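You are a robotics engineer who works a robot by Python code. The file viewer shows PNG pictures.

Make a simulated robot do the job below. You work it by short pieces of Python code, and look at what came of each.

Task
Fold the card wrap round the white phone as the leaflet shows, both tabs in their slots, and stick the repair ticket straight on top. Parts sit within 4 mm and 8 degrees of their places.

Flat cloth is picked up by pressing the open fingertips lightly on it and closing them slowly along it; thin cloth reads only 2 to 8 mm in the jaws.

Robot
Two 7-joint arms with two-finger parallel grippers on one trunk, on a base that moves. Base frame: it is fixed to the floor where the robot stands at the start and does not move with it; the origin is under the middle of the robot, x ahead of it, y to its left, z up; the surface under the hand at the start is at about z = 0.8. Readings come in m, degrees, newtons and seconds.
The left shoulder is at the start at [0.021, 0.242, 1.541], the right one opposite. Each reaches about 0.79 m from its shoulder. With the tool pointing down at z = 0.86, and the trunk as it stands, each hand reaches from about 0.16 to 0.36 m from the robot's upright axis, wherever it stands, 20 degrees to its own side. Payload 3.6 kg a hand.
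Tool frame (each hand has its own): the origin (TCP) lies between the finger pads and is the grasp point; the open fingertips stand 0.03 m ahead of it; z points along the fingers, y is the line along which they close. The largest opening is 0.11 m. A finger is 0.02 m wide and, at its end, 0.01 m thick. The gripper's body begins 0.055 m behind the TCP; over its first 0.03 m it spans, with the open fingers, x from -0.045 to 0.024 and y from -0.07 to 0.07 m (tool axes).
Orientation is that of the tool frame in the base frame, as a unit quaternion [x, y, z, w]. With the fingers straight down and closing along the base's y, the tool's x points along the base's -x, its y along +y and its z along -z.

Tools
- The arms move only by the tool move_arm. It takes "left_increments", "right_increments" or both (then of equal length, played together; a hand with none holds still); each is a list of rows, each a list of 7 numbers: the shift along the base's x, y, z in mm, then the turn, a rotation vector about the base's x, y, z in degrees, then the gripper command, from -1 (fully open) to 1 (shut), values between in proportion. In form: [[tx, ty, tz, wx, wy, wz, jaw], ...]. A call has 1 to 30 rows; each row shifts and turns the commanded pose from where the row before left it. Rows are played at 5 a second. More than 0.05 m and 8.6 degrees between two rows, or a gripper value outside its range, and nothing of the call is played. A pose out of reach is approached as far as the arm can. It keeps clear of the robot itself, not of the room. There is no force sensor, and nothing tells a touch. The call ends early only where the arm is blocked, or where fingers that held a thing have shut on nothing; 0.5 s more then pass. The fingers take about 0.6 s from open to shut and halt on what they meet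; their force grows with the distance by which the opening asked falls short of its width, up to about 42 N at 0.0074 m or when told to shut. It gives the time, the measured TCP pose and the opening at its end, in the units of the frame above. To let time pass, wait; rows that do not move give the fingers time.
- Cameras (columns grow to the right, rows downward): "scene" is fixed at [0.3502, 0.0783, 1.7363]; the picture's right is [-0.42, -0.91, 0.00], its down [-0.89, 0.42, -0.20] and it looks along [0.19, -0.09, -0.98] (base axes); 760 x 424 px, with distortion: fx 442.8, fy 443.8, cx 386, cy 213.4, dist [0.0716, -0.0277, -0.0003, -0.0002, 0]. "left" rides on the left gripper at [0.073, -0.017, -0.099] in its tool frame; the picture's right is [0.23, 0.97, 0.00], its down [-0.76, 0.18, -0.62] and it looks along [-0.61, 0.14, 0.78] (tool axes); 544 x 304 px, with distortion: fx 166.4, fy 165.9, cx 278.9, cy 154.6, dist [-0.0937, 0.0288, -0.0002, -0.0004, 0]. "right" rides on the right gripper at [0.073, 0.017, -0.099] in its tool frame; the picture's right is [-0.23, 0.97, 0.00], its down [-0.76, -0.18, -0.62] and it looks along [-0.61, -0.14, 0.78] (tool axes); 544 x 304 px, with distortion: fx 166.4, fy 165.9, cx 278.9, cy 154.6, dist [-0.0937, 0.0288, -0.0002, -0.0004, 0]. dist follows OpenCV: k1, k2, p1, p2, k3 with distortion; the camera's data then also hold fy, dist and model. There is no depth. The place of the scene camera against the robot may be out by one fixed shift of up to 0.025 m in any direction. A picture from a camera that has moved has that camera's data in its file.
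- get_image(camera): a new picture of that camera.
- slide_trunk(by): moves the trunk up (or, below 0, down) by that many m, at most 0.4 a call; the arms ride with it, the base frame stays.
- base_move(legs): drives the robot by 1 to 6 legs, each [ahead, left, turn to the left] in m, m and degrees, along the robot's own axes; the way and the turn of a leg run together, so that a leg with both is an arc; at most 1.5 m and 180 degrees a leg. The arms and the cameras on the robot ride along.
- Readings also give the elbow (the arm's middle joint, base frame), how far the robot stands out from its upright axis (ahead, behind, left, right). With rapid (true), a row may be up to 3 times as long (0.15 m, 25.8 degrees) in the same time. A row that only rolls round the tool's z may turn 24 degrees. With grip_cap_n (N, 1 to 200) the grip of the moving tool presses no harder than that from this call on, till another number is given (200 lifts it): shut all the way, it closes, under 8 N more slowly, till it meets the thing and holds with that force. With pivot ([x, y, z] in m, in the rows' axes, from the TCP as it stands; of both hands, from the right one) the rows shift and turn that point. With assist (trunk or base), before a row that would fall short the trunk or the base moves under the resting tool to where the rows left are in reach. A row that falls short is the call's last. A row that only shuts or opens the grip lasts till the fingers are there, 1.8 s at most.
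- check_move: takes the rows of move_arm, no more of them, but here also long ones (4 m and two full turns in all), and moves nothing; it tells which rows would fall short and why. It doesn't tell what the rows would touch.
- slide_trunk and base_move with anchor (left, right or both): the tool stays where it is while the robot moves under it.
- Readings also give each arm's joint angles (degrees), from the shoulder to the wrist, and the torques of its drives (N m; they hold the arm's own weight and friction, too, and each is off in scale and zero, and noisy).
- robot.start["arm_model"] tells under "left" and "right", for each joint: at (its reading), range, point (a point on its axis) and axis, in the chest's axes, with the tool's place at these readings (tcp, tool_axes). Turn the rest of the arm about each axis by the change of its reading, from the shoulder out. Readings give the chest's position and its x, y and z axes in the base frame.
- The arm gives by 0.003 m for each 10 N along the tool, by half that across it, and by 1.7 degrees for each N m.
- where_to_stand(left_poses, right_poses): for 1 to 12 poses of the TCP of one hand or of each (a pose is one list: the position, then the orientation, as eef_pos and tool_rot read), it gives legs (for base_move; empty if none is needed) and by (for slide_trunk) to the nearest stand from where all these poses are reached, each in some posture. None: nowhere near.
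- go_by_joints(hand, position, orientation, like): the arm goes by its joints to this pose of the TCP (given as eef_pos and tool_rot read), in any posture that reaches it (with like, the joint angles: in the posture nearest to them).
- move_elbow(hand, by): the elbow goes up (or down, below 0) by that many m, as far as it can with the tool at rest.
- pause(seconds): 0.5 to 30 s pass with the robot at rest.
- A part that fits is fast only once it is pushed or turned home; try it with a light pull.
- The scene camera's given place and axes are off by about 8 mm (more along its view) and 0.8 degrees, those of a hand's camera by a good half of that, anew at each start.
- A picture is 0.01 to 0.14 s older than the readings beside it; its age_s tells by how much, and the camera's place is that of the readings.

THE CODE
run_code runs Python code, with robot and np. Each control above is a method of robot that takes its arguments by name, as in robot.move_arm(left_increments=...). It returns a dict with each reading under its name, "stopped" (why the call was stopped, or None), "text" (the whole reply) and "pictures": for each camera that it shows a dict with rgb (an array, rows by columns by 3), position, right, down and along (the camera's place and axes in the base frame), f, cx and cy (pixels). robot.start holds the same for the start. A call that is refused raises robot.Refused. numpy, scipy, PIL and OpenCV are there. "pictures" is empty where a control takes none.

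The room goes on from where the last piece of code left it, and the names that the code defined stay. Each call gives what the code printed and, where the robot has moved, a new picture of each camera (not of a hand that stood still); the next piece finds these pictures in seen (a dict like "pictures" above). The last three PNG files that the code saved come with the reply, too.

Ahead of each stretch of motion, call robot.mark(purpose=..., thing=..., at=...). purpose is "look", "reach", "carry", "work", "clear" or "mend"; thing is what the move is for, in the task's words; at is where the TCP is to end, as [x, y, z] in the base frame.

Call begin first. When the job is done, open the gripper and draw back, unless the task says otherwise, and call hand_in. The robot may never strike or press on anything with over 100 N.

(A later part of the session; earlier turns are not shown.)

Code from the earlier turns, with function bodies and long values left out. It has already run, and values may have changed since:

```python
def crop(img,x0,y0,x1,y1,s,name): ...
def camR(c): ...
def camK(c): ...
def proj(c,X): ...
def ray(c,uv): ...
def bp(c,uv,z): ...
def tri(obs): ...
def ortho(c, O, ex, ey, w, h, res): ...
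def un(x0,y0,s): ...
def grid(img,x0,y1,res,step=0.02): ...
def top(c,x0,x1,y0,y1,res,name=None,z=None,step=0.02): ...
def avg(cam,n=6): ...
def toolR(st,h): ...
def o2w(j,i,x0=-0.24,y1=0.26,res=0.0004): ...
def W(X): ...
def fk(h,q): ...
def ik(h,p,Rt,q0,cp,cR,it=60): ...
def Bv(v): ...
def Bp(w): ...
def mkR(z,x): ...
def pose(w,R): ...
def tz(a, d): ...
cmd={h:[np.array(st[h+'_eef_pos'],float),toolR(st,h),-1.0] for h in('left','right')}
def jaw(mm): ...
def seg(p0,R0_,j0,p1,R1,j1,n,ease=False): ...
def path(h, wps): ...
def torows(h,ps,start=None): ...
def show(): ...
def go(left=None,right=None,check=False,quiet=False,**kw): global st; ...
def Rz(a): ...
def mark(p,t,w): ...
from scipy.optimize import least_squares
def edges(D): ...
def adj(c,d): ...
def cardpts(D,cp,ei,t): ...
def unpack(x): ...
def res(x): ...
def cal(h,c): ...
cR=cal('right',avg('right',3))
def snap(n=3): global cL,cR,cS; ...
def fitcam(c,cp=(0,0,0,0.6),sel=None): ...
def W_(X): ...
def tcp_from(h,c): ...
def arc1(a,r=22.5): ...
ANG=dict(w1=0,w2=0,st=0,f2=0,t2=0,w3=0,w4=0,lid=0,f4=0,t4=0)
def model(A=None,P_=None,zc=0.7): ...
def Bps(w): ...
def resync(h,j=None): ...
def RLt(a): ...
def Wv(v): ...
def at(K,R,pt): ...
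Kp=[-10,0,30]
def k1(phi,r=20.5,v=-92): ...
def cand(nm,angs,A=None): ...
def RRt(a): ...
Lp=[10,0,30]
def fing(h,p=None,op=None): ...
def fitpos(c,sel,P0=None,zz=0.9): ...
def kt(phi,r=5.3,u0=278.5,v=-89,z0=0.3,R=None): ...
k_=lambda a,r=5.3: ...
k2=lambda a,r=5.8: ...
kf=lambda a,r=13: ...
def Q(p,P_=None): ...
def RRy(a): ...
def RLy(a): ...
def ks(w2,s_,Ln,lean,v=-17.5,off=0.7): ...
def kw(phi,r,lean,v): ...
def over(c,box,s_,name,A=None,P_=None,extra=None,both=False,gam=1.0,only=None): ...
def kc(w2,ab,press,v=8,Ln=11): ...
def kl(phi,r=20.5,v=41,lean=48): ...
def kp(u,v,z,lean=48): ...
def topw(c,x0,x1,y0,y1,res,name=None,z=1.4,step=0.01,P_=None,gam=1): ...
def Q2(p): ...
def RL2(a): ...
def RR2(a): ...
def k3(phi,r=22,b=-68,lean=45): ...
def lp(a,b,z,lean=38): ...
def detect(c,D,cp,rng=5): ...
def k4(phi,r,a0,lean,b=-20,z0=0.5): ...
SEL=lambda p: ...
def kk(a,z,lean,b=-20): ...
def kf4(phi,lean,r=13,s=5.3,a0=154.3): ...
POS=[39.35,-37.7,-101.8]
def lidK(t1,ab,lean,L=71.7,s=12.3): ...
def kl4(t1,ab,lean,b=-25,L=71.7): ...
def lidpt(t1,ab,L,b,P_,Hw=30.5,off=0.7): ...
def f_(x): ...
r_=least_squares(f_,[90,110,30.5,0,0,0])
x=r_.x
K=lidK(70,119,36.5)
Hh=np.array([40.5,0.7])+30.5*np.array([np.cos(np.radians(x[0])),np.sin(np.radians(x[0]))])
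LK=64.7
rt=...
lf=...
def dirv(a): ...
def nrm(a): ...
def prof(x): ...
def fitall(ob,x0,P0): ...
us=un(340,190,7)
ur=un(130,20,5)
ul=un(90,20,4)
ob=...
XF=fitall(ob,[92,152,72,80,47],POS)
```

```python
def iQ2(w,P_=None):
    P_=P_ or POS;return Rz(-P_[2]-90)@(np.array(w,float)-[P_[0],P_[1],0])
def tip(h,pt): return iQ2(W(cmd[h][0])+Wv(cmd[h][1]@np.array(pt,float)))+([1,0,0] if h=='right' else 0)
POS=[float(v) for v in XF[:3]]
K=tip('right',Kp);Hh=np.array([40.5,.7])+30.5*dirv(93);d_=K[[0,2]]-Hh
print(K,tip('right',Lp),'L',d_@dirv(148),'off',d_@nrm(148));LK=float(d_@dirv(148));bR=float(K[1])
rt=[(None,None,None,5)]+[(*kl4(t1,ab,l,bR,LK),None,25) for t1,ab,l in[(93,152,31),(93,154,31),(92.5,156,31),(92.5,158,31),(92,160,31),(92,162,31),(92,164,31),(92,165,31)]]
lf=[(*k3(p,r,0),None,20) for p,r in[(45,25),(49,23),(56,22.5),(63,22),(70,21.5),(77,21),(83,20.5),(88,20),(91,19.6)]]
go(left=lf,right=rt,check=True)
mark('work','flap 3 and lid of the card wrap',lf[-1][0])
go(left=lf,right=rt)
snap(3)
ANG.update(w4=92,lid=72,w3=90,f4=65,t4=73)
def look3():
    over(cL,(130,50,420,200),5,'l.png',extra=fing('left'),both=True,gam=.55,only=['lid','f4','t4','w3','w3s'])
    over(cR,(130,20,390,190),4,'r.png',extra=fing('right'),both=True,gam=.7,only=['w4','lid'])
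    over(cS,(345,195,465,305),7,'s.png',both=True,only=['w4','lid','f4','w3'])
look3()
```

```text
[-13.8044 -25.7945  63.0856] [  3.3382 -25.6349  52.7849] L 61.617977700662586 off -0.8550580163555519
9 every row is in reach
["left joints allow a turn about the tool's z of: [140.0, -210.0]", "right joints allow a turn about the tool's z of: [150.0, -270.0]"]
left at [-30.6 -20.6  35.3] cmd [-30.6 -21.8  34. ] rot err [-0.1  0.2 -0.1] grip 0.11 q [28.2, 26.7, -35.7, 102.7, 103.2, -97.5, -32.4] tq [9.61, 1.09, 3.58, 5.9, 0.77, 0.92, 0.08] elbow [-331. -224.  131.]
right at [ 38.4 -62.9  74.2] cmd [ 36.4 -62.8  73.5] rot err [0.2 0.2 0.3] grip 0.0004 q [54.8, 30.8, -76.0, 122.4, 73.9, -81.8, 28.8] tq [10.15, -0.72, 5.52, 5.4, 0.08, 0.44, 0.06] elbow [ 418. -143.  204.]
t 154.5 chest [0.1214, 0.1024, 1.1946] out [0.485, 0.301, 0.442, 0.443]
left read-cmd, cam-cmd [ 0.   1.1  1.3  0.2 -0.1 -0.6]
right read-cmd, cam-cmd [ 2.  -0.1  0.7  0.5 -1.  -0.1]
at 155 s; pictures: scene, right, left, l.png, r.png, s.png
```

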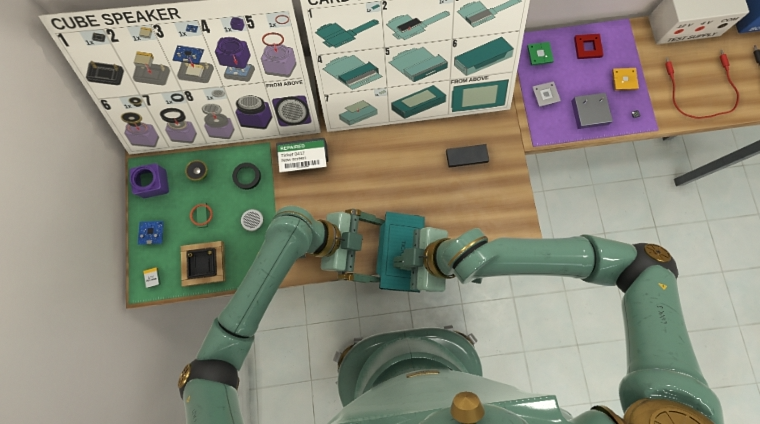

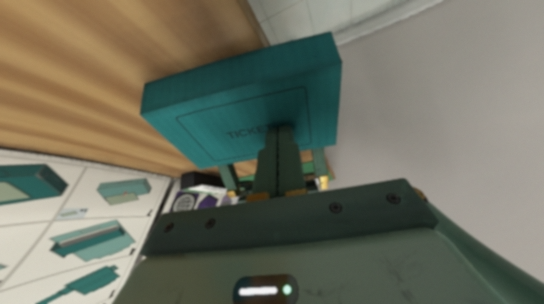

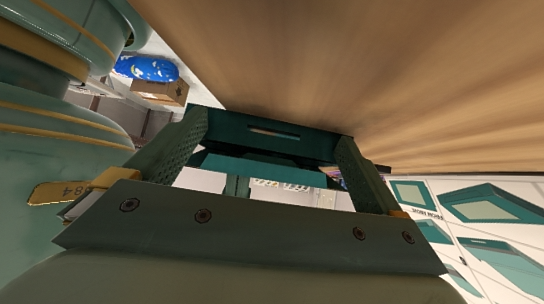

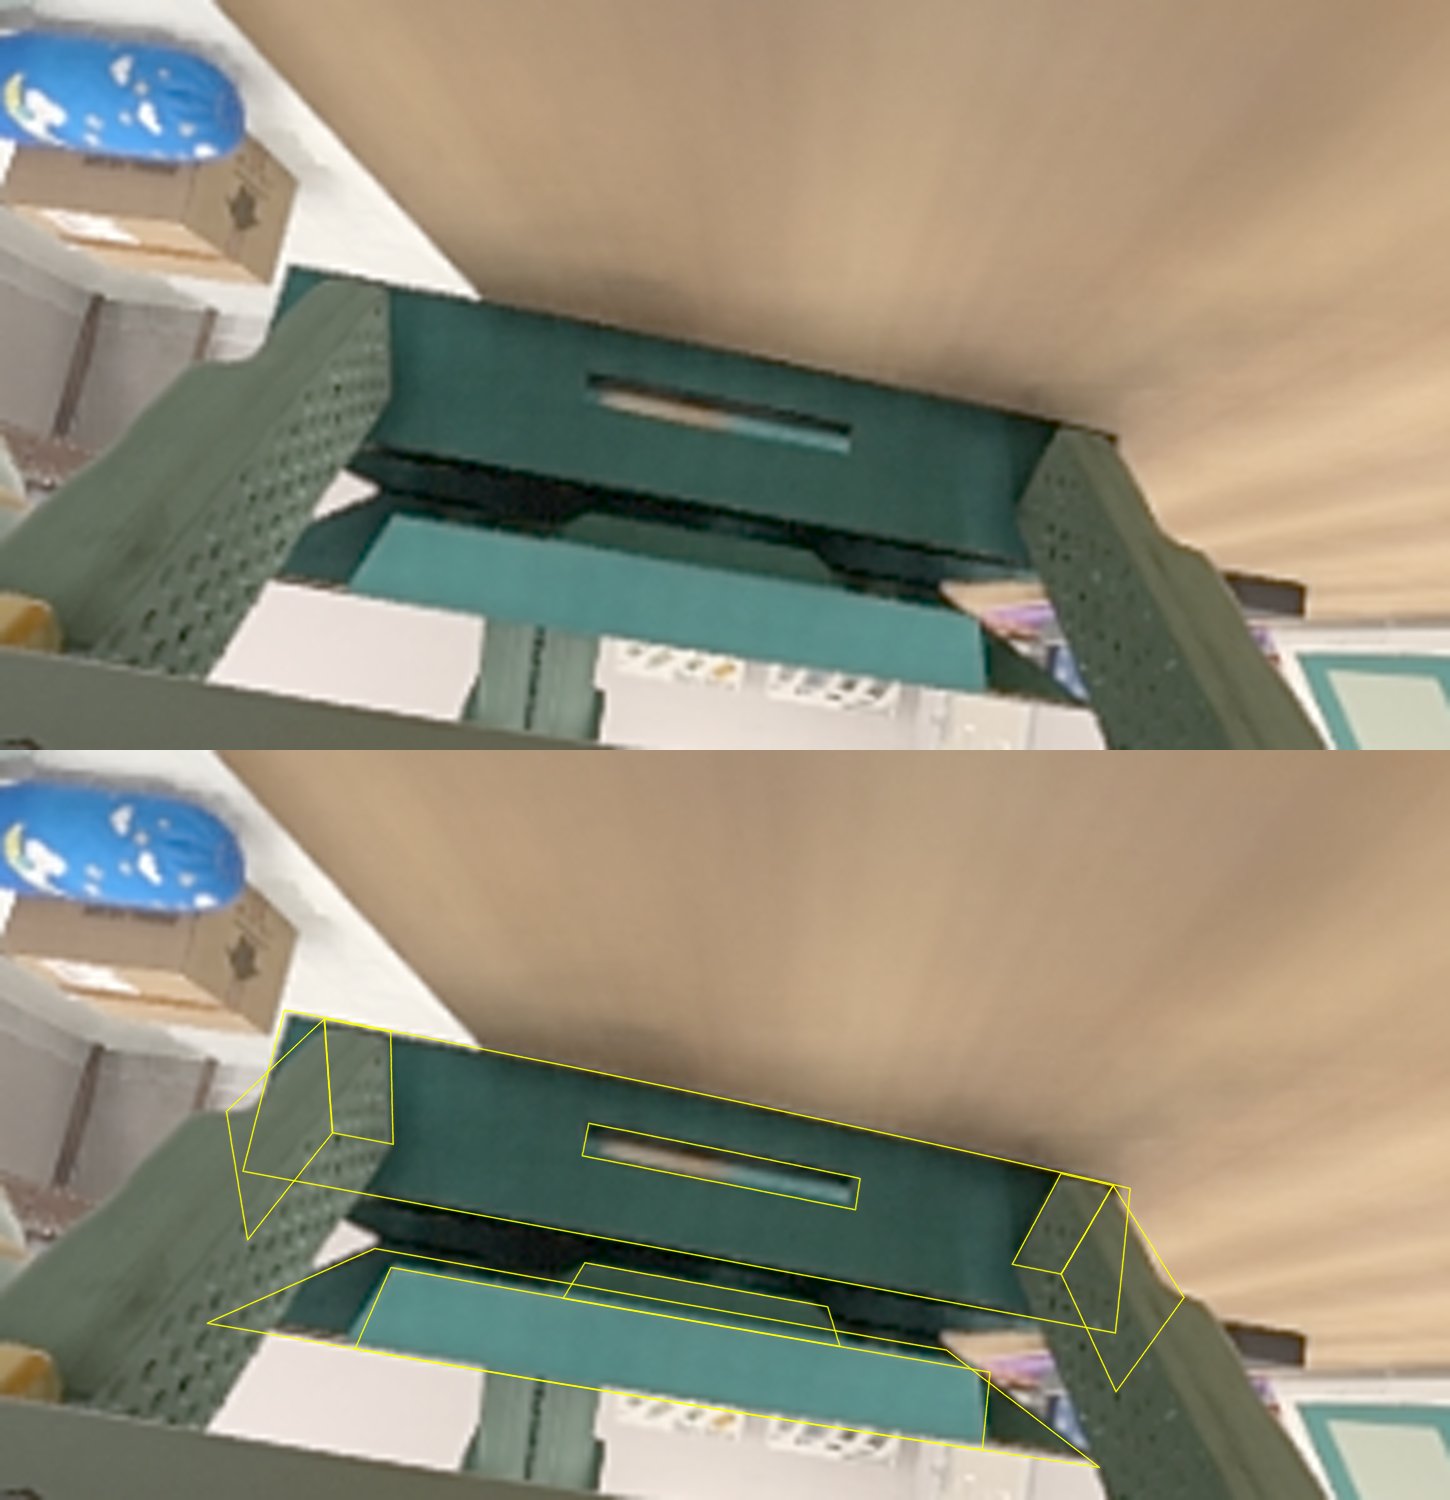

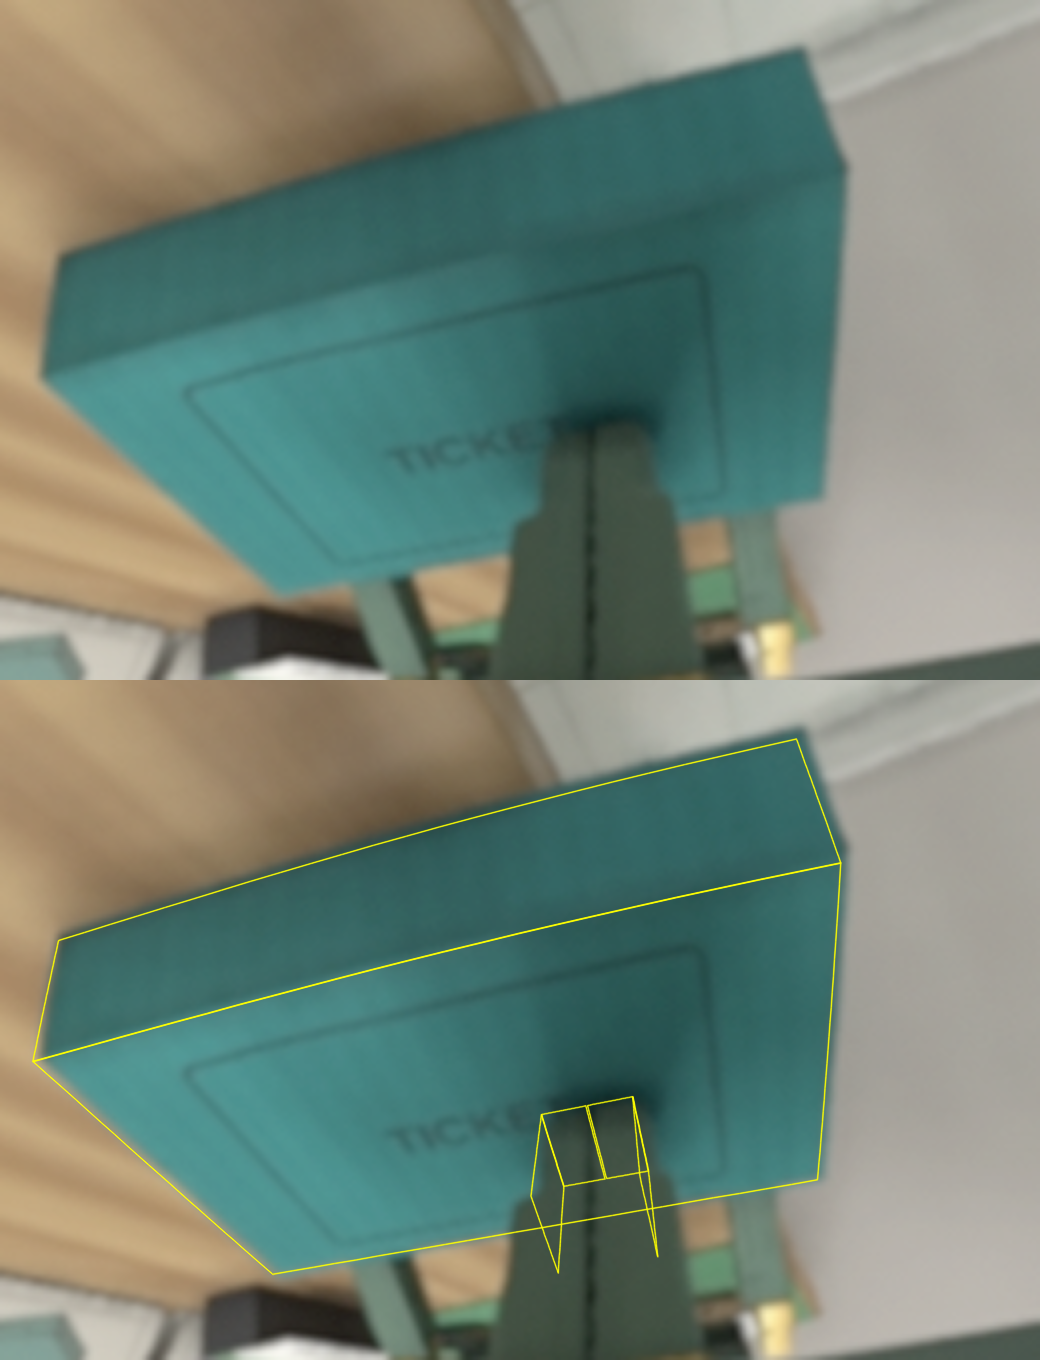

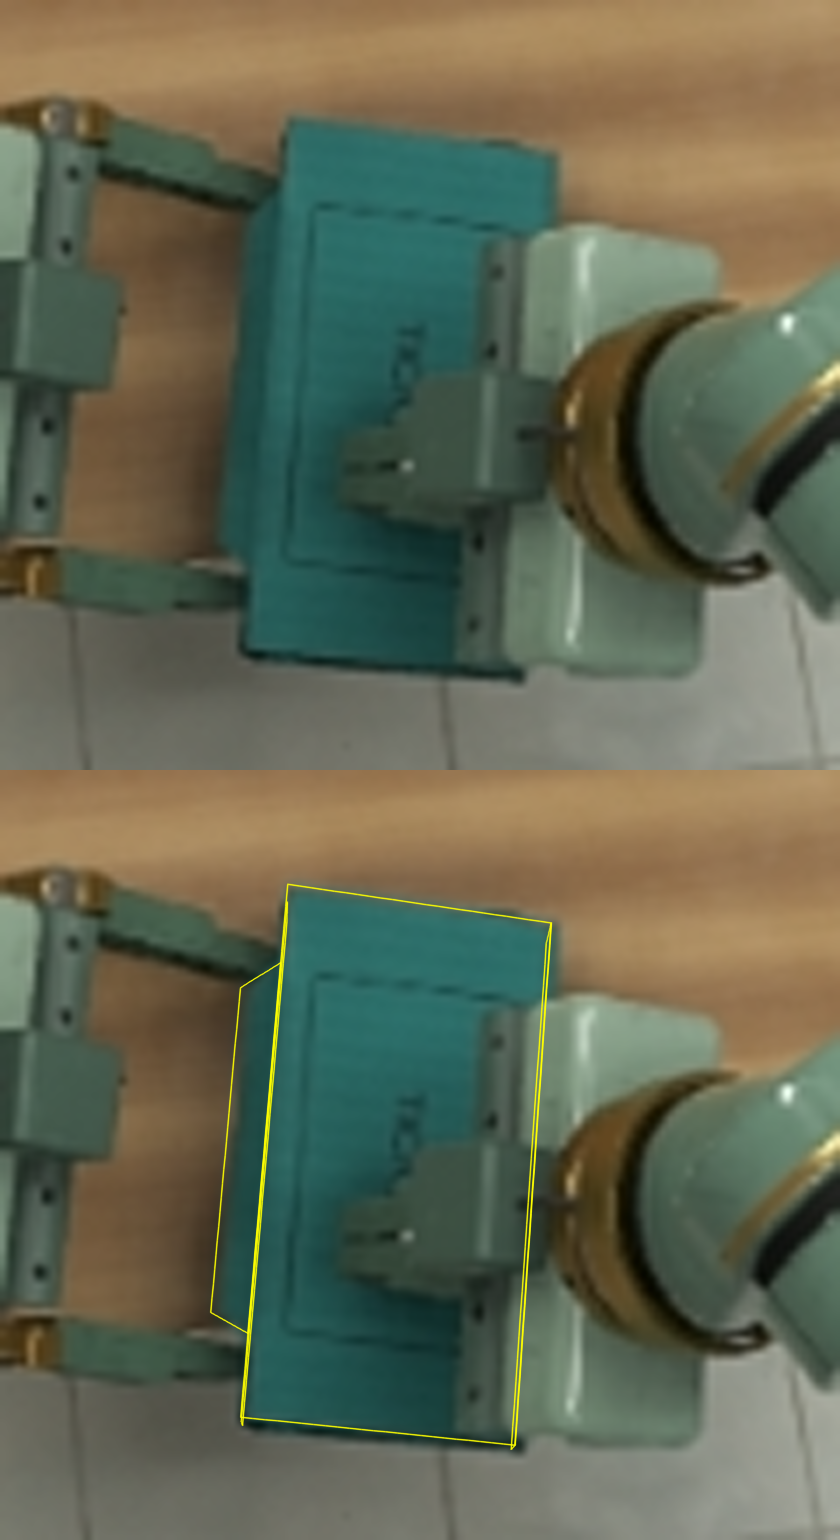

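```python
us=un(345,195,7);ur=un(130,20,4);ul=un(130,50,5)
ob=[(cS,us(290,118),'E',77.6),(cS,us(246,649),'E',-77.6),(cS,us(558,154),'H',77.6),(cS,us(524,683),'B',-77.6),(cS,us(249,222),'F',48.5),(cS,us(219,541),'F',-48.5),
(cR,ur(61,256),'B',77.6),(cR,ur(805,47),'B',-77.6),(cR,ur(41,377),'H',77.6),(cR,ur(848,166),'H',-77.6),(cR,ur(280,595),'E',77.6),(cR,ur(823,497),'E',-77.6),
(cL,ul(290,265),'B3',-77.6),(cL,ul(1117,436),'B3',77.6),(cL,ul(394,515),'F',-48.5),(cL,ul(979,619),'F',48.5),(cL,ul(578,512),'T',-21),(cL,ul(820,551),'T',21),(cL,ul(586,388),'S',-24.2),(cL,ul(851,440),'S',24.2)]
XF=fitall(ob,[92,164,66,76,89],POS)
print(tip('left',Kp),tip('right',Lp))
```

```text
POS [  38.97  -37.43 -101.89] w4,ab,f,t,w3 [ 92.5 163.5  67.1  75.6  77.2] len [29.2 83.3 17.1  8. ] cam [ 1.8 -0.2 -0.2 -2.1 -0.8 -0. ]
[ 0.  -0.3  0.3  0.2 -0.2  0.  -0.3 -0.5 -0.3 -0.6  0.4  1.4  0.2 -0.3 -0.4 -0.4 -0.7 -0.5  0.1  0.9  0.1 -0.3  0.5  0.2  0.3 -0.1  0.3  0.  -0.3 -0.  -0.1
 -0.4 -0.3 -0.4  0.5  0.7 -0.6 -0.   0.3  0.3]
{'B': array([41.1,  0.1]), 'H': array([39.7, 30.2]), 'E': array([-41.2,  54.1]), 'F': array([-51.5,  40.3]), 'T': array([-46.8,  33.9]), 'W': array([-46.7,  28.2]), 'S': array([-43.2,  12.5]), 'B3': array([-41.1,   0.1]), 'Hc': array([39.2, 29.8]), 'Ec': array([-40.7,  53.5])}
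[-40.6579   0.      19.897 ] [ -0.5831 -25.7945  42.6291]
at 155 s; pictures: none, as the robot has not moved
```

```python
POS=[float(v) for v in XF[:3]]
t0=tip('right',Lp);l0=tip('left',Kp);print(t0,l0);RRk=cmd['right'][1];bR=t0[1]
def rl(a,z): return at(Q2([a-1,bR,z]),RRk,Lp),RRk
def lk(a,z,b=0,lean=45): return at(Q2([a,b,z]),RL2(lean),Kp),RL2(lean)
Le=np.hypot(39.2-t0[0],t0[2]-30.4)
rt=[(None,None,None,5)]+[(*rl(39.2-np.sqrt(Le**2-(z-30.4)**2),z),None,5) for z in(41.2,39.6,38,36.2,34.5,33,31.8)]
lf=[(*lk(-42,19.3,0.3),None,5),(*lk(-41.3,18.7,0.3),None,5),(*lk(-41,18.3,0.3),None,5)]
mark('work','lid of the card wrap',rt[-1][0])
go(left=lf,right=rt)
snap(3)
ANG.update(w4=92.5,lid=86.5,w3=89,f4=67,t4=76)
look3()
```

```text
[ -3.1616 -25.3143  42.6291] [-43.034    0.7842  19.897 ]
["left joints allow a turn about the tool's z of: [140.0, -210.0]", "right joints allow a turn about the tool's z of: [150.0, -270.0]"]
left at [-28.6 -22.1  34.1] cmd [-28.8 -22.9  32.4] rot err [-0.1  0.2 -0.1] grip 0.11 q [27.8, 26.4, -35.7, 102.8, 102.4, -97.0, -32.3] tq [9.71, 1.18, 3.64, 5.66, 0.71, 0.84, 0.08] elbow [-325. -228.  130.]
right at [ 36.  -62.6  63.7] cmd [ 34.7 -62.5  62.7] rot err [0.2 0.2 0.3] grip 0.0004 q [53.6, 30.4, -76.3, 120.8, 72.4, -80.4, 27.3] tq [10.84, -1.33, 5.73, 4.73, -0.05, 0.27, 0.05] elbow [ 412. -145.  199.]
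t 156.5 chest [0.1213, 0.1024, 1.1946] out [0.483, 0.301, 0.44, 0.44]
left read-cmd, cam-cmd [ 0.2  0.8  1.7 -0.4 -1.2  0.6]
right read-cmd, cam-cmd [ 1.3 -0.1  1.   0.9 -0.2  0.8]
at 157 s; pictures: scene, right, l.png, r.png, s.png
```

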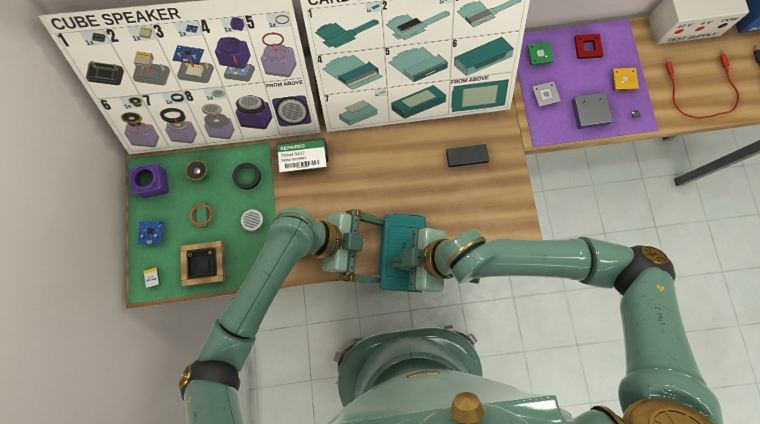

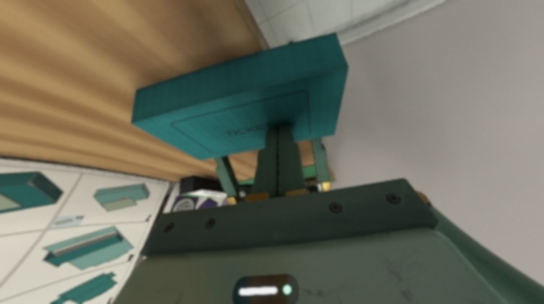

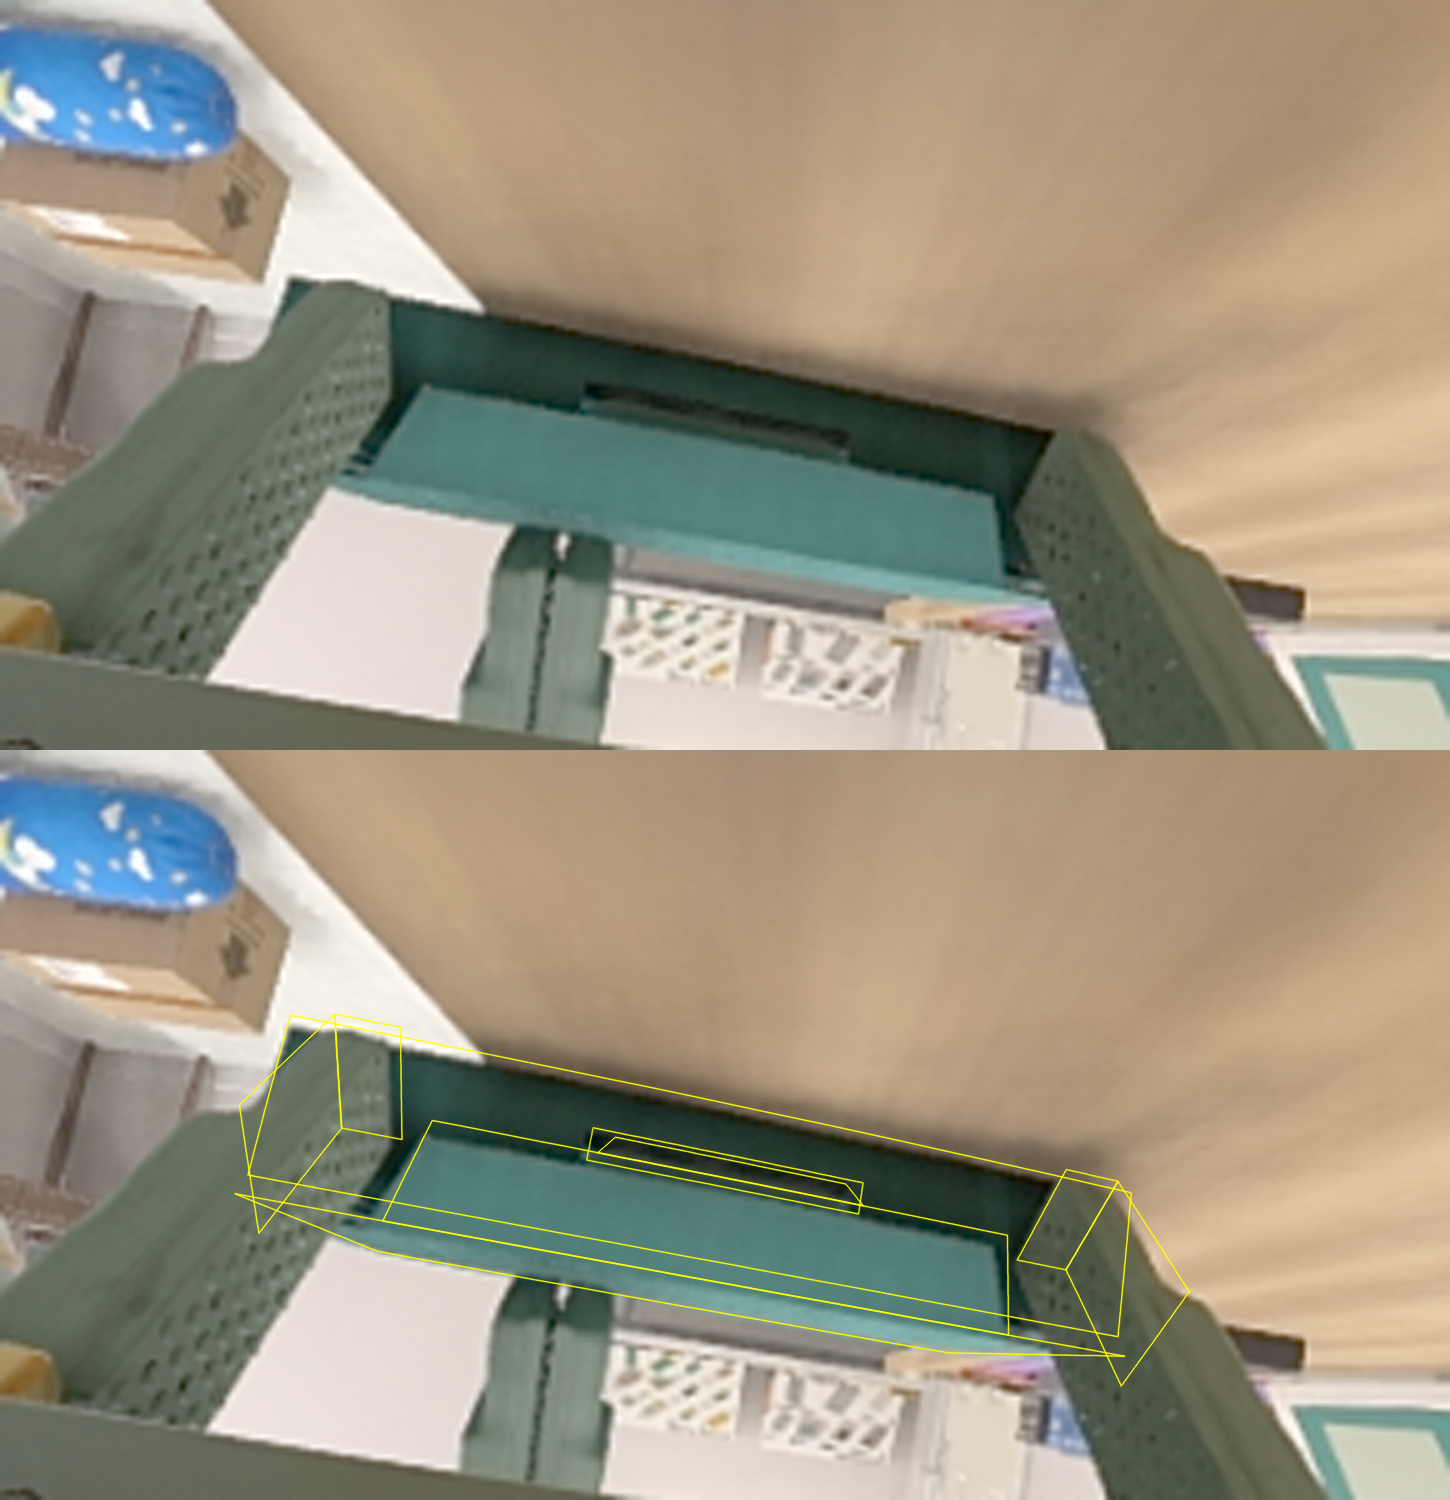

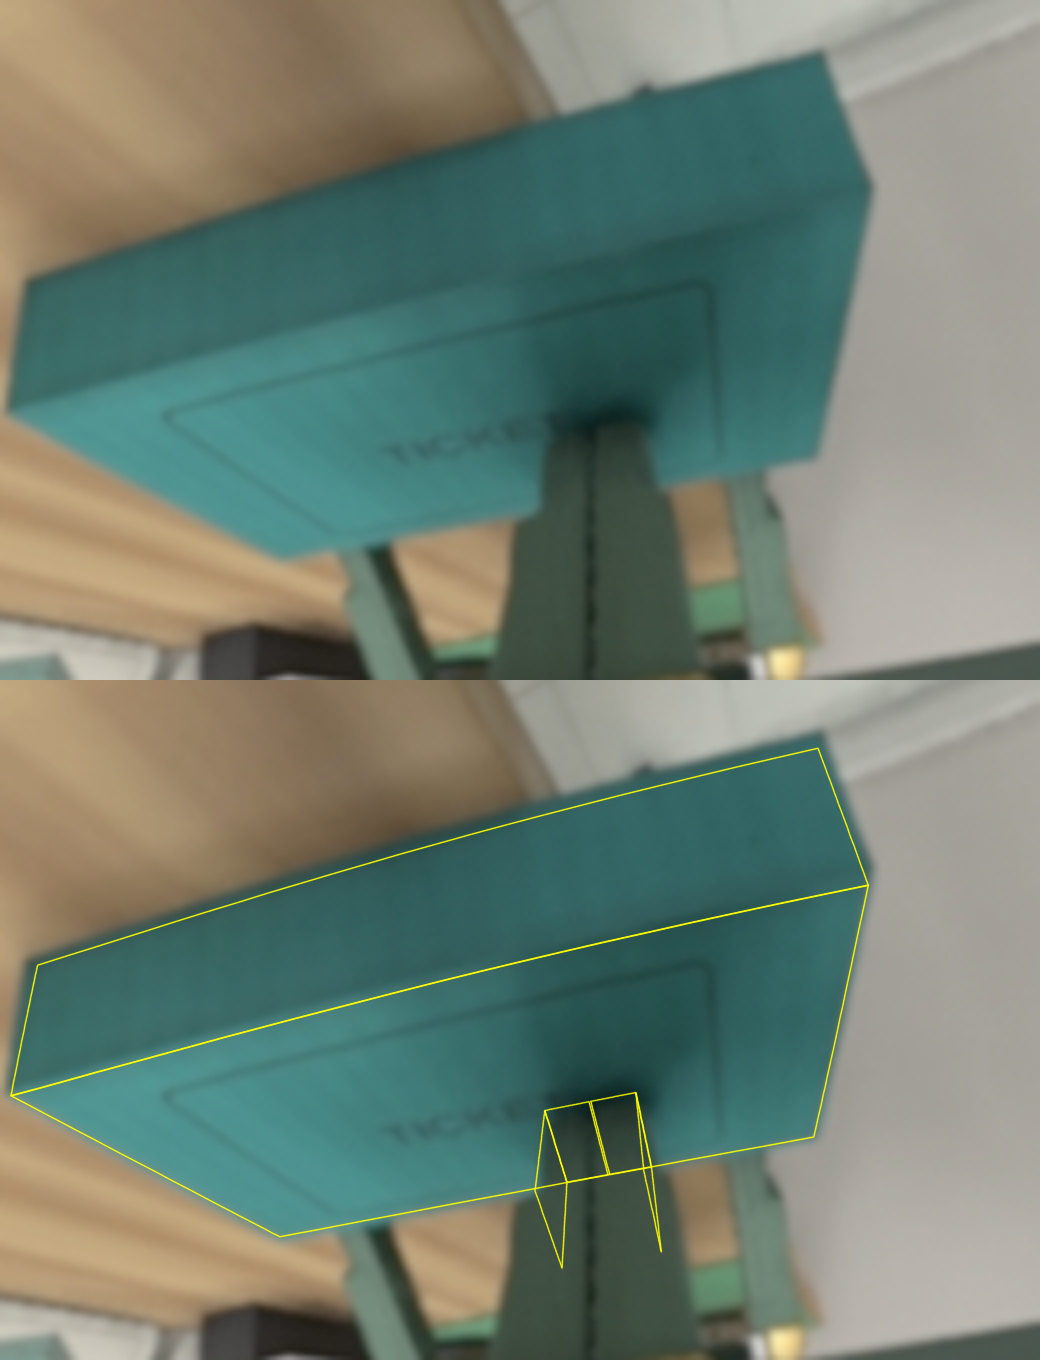

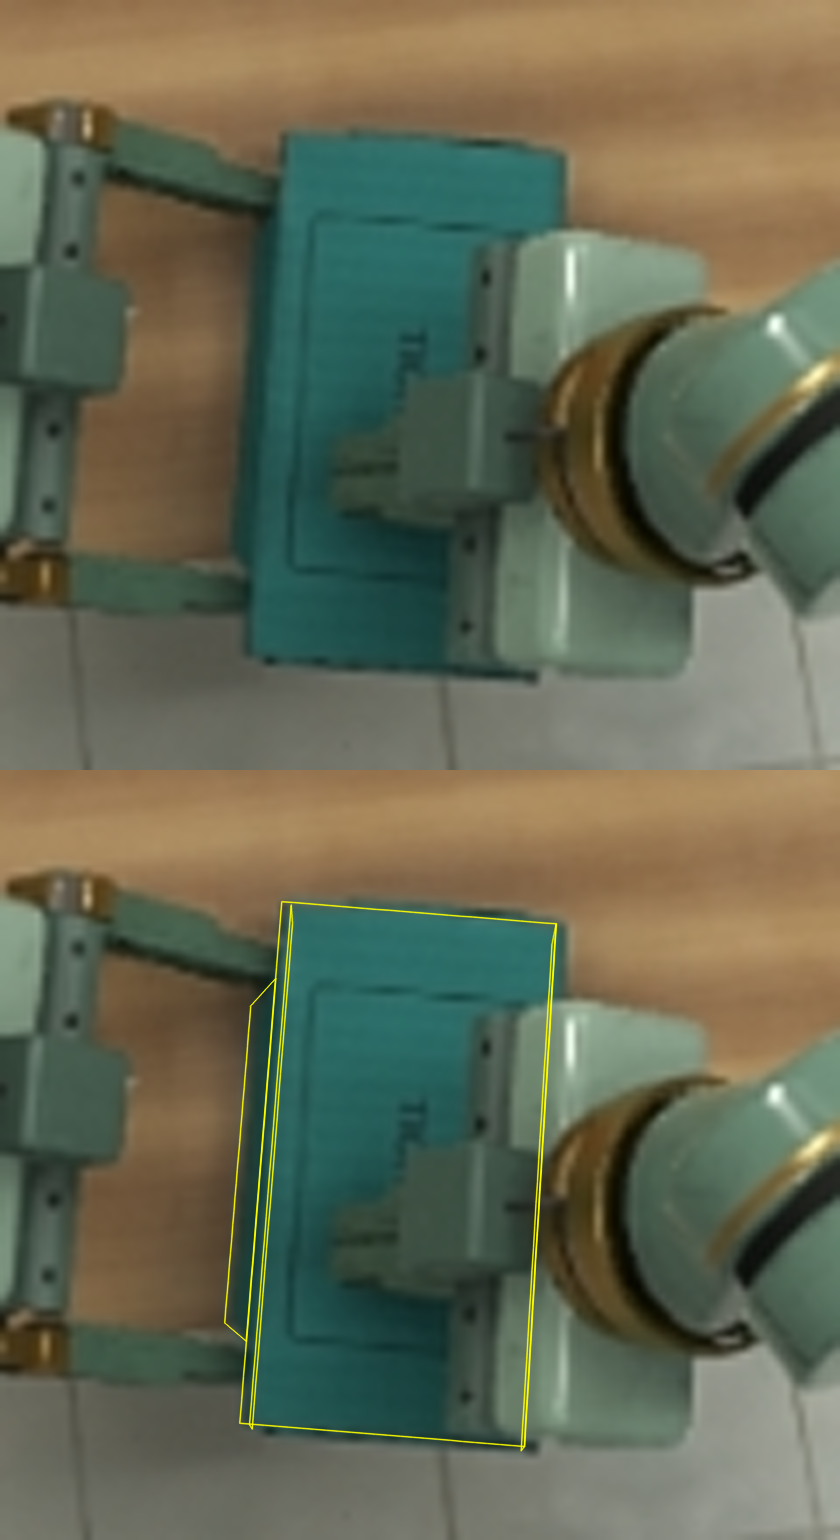

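```python
ob=[(cS,us(284,132),'E',77.6),(cS,us(248,657),'E',-77.6),(cS,us(567,155),'H',77.6),(cS,us(538,684),'B',-77.6),(cS,us(258,238),'F',48.5),(cS,us(234,553),'F',-48.5),
(cR,ur(26,279),'B',77.6),(cR,ur(824,51),'B',-77.6),(cR,ur(6,413),'H',77.6),(cR,ur(873,185),'H',-77.6),(cR,ur(280,561),'E',77.6),(cR,ur(818,457),'E',-77.6),
(cL,ul(289,278),'B3',-77.6),(cL,ul(426,385),'F',-48.5),(cL,ul(994,494),'F',48.5),(cL,ul(584,398),'S',-24.2),(cL,ul(849,448),'S',24.2)]
XF=fitall(ob,[92,178,67,76,87],POS)
c8=avg('left',10)
crop((255*np.clip(c8['rgb']/130.,0,1)**.6).astype(np.uint8),195,105,345,180,10,'l.png')
```

```text
POS [  42.26  -38.49 -101.4 ] w4,ab,f,t,w3 [ 93.2 178.   67.4  76.   74.6] len [29.2 83.4 17.3  7.5] cam [ 0.7 -0.6  1.  -1.3 -0.   1. ]
[ 0.4  0.3  0.1 -0.2 -0.4 -0.  -0.4 -0.5 -0.  -0.3  0.1  1.   0.5 -0.1 -0.5 -0.7 -0.7 -0.6  0.1  0.9  0.4 -0.2  0.3  0.3  0.6 -0.5 -0.4 -0.3 -0.1  0.2 -0.4
 -0.1  0.6  0.6]
{'B': array([41.1,  0.1]), 'H': array([39.3, 30.2]), 'E': array([-45.1,  33.1]), 'F': array([-51.6,  17. ]), 'T': array([-45.8,  12.3]), 'W': array([-48. ,  27.9]), 'S': array([-43.7,  12.4]), 'B3': array([-41.1,   0.1]), 'Hc': array([38.9, 29.8]), 'Ec': array([-44.4,  32.7])}
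at 157 s; pictures: l.png
```

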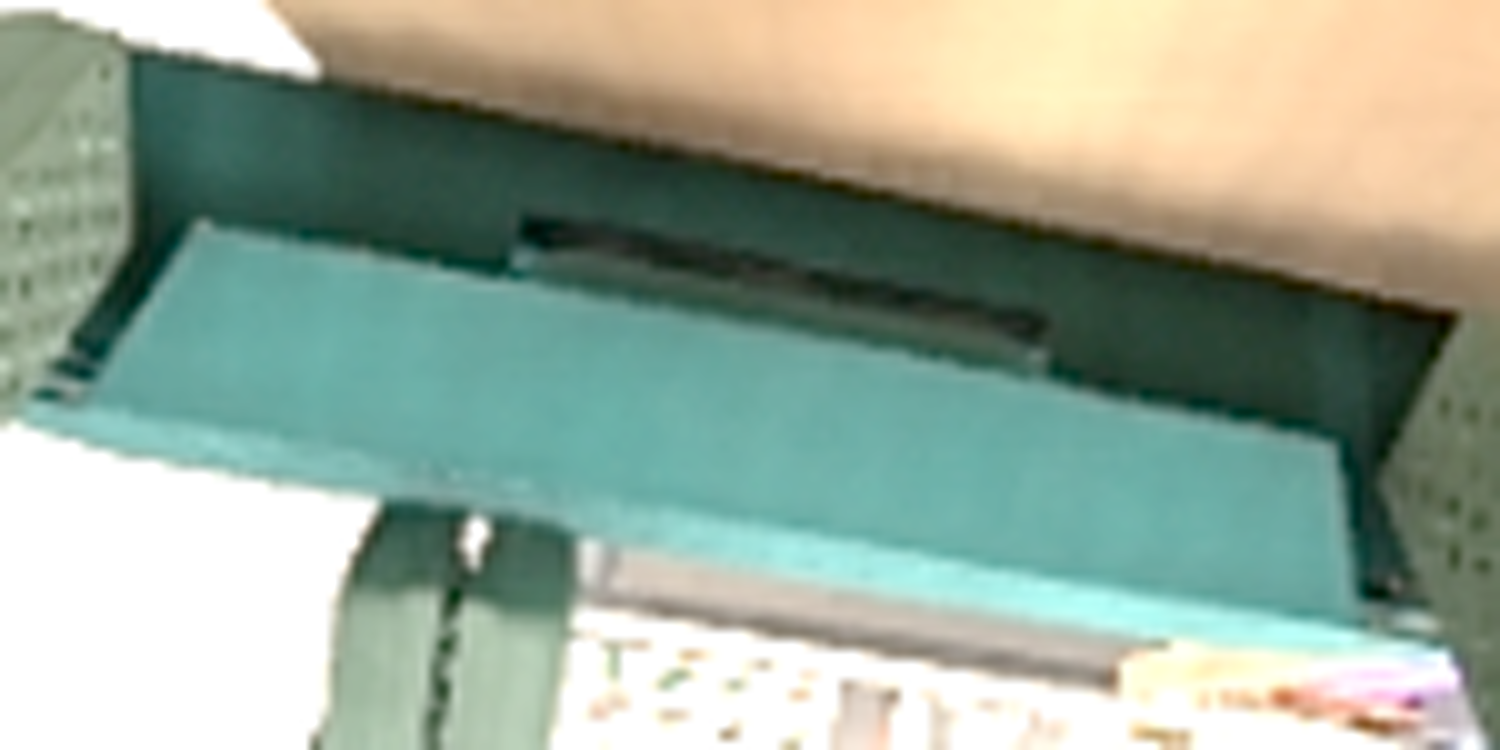

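```python
POS=[float(v) for v in XF[:3]]
print(tip('left',Kp),tip('right',Lp))
lf=[(*lk(-48,18.3,0.5),110,6),(*lk(-55,19,0.5),110,8),(*lk(-58,19.5,0),20,8),(*lk(-58,19.7,-2),20,8),(*lk(-57.5,19.7,-4),20,8),(*lk(-56.5,19.7,-6),20,8),(*lk(-54,19.6,-6),20,8),(*lk(-51.5,19.4,-6),20,8),(*lk(-49.7,18.8,-6),20,8),(*lk(-48.2,18.4,-6),20,8),(*lk(-47,18.2,-6),20,8)]
mark('work','tab of the card wrap lid',lf[-1][0])
go(left=lf)
snap(3)
ANG.update(w4=93,lid=86,w3=83,f4=81,t4=76)
look3()
c8=avg('left',10)
crop((255*np.clip(c8['rgb']/130.,0,1)**.6).astype(np.uint8),180,95,365,185,8,'r.png')
```

```text
[-44.4342   1.0379  18.3   ] [ -8.5234 -24.8754  31.8   ]
["left joints allow a turn about the tool's z of: [140.0, -210.0]"]
left at [-33.1 -28.9  31.6] cmd [-32.7 -29.5  32.3] rot err [-0.   0.1 -0.2] grip 0.027 q [26.5, 27.6, -35.5, 104.6, 102.0, -96.0, -32.1] tq [11.13, 0.31, 3.84, 6.01, 0.89, 1.17, 0.17] elbow [-335. -238.  131.]
right at [ 36.7 -61.4  64.1] cmd [ 34.7 -62.5  62.7] rot err [0.3 0.1 0.3] grip 0.0004 q [53.7, 30.5, -76.2, 121.1, 72.2, -80.5, 27.5] tq [8.74, -1.5, 3.47, 5.12, 0.64, 0.35, 0.03] elbow [ 414. -144.  198.]
t 159.4 chest [0.1214, 0.1024, 1.1946] out [0.475, 0.301, 0.446, 0.441]
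left read-cmd, cam-cmd [-0.3  0.6 -0.7  1.2  0.1  0.4]
right read-cmd, cam-cmd [ 2.   1.1  1.4  0.7 -0.7 -0.1]
at 160 s; pictures: scene, left, l.png, s.png, r.png
```

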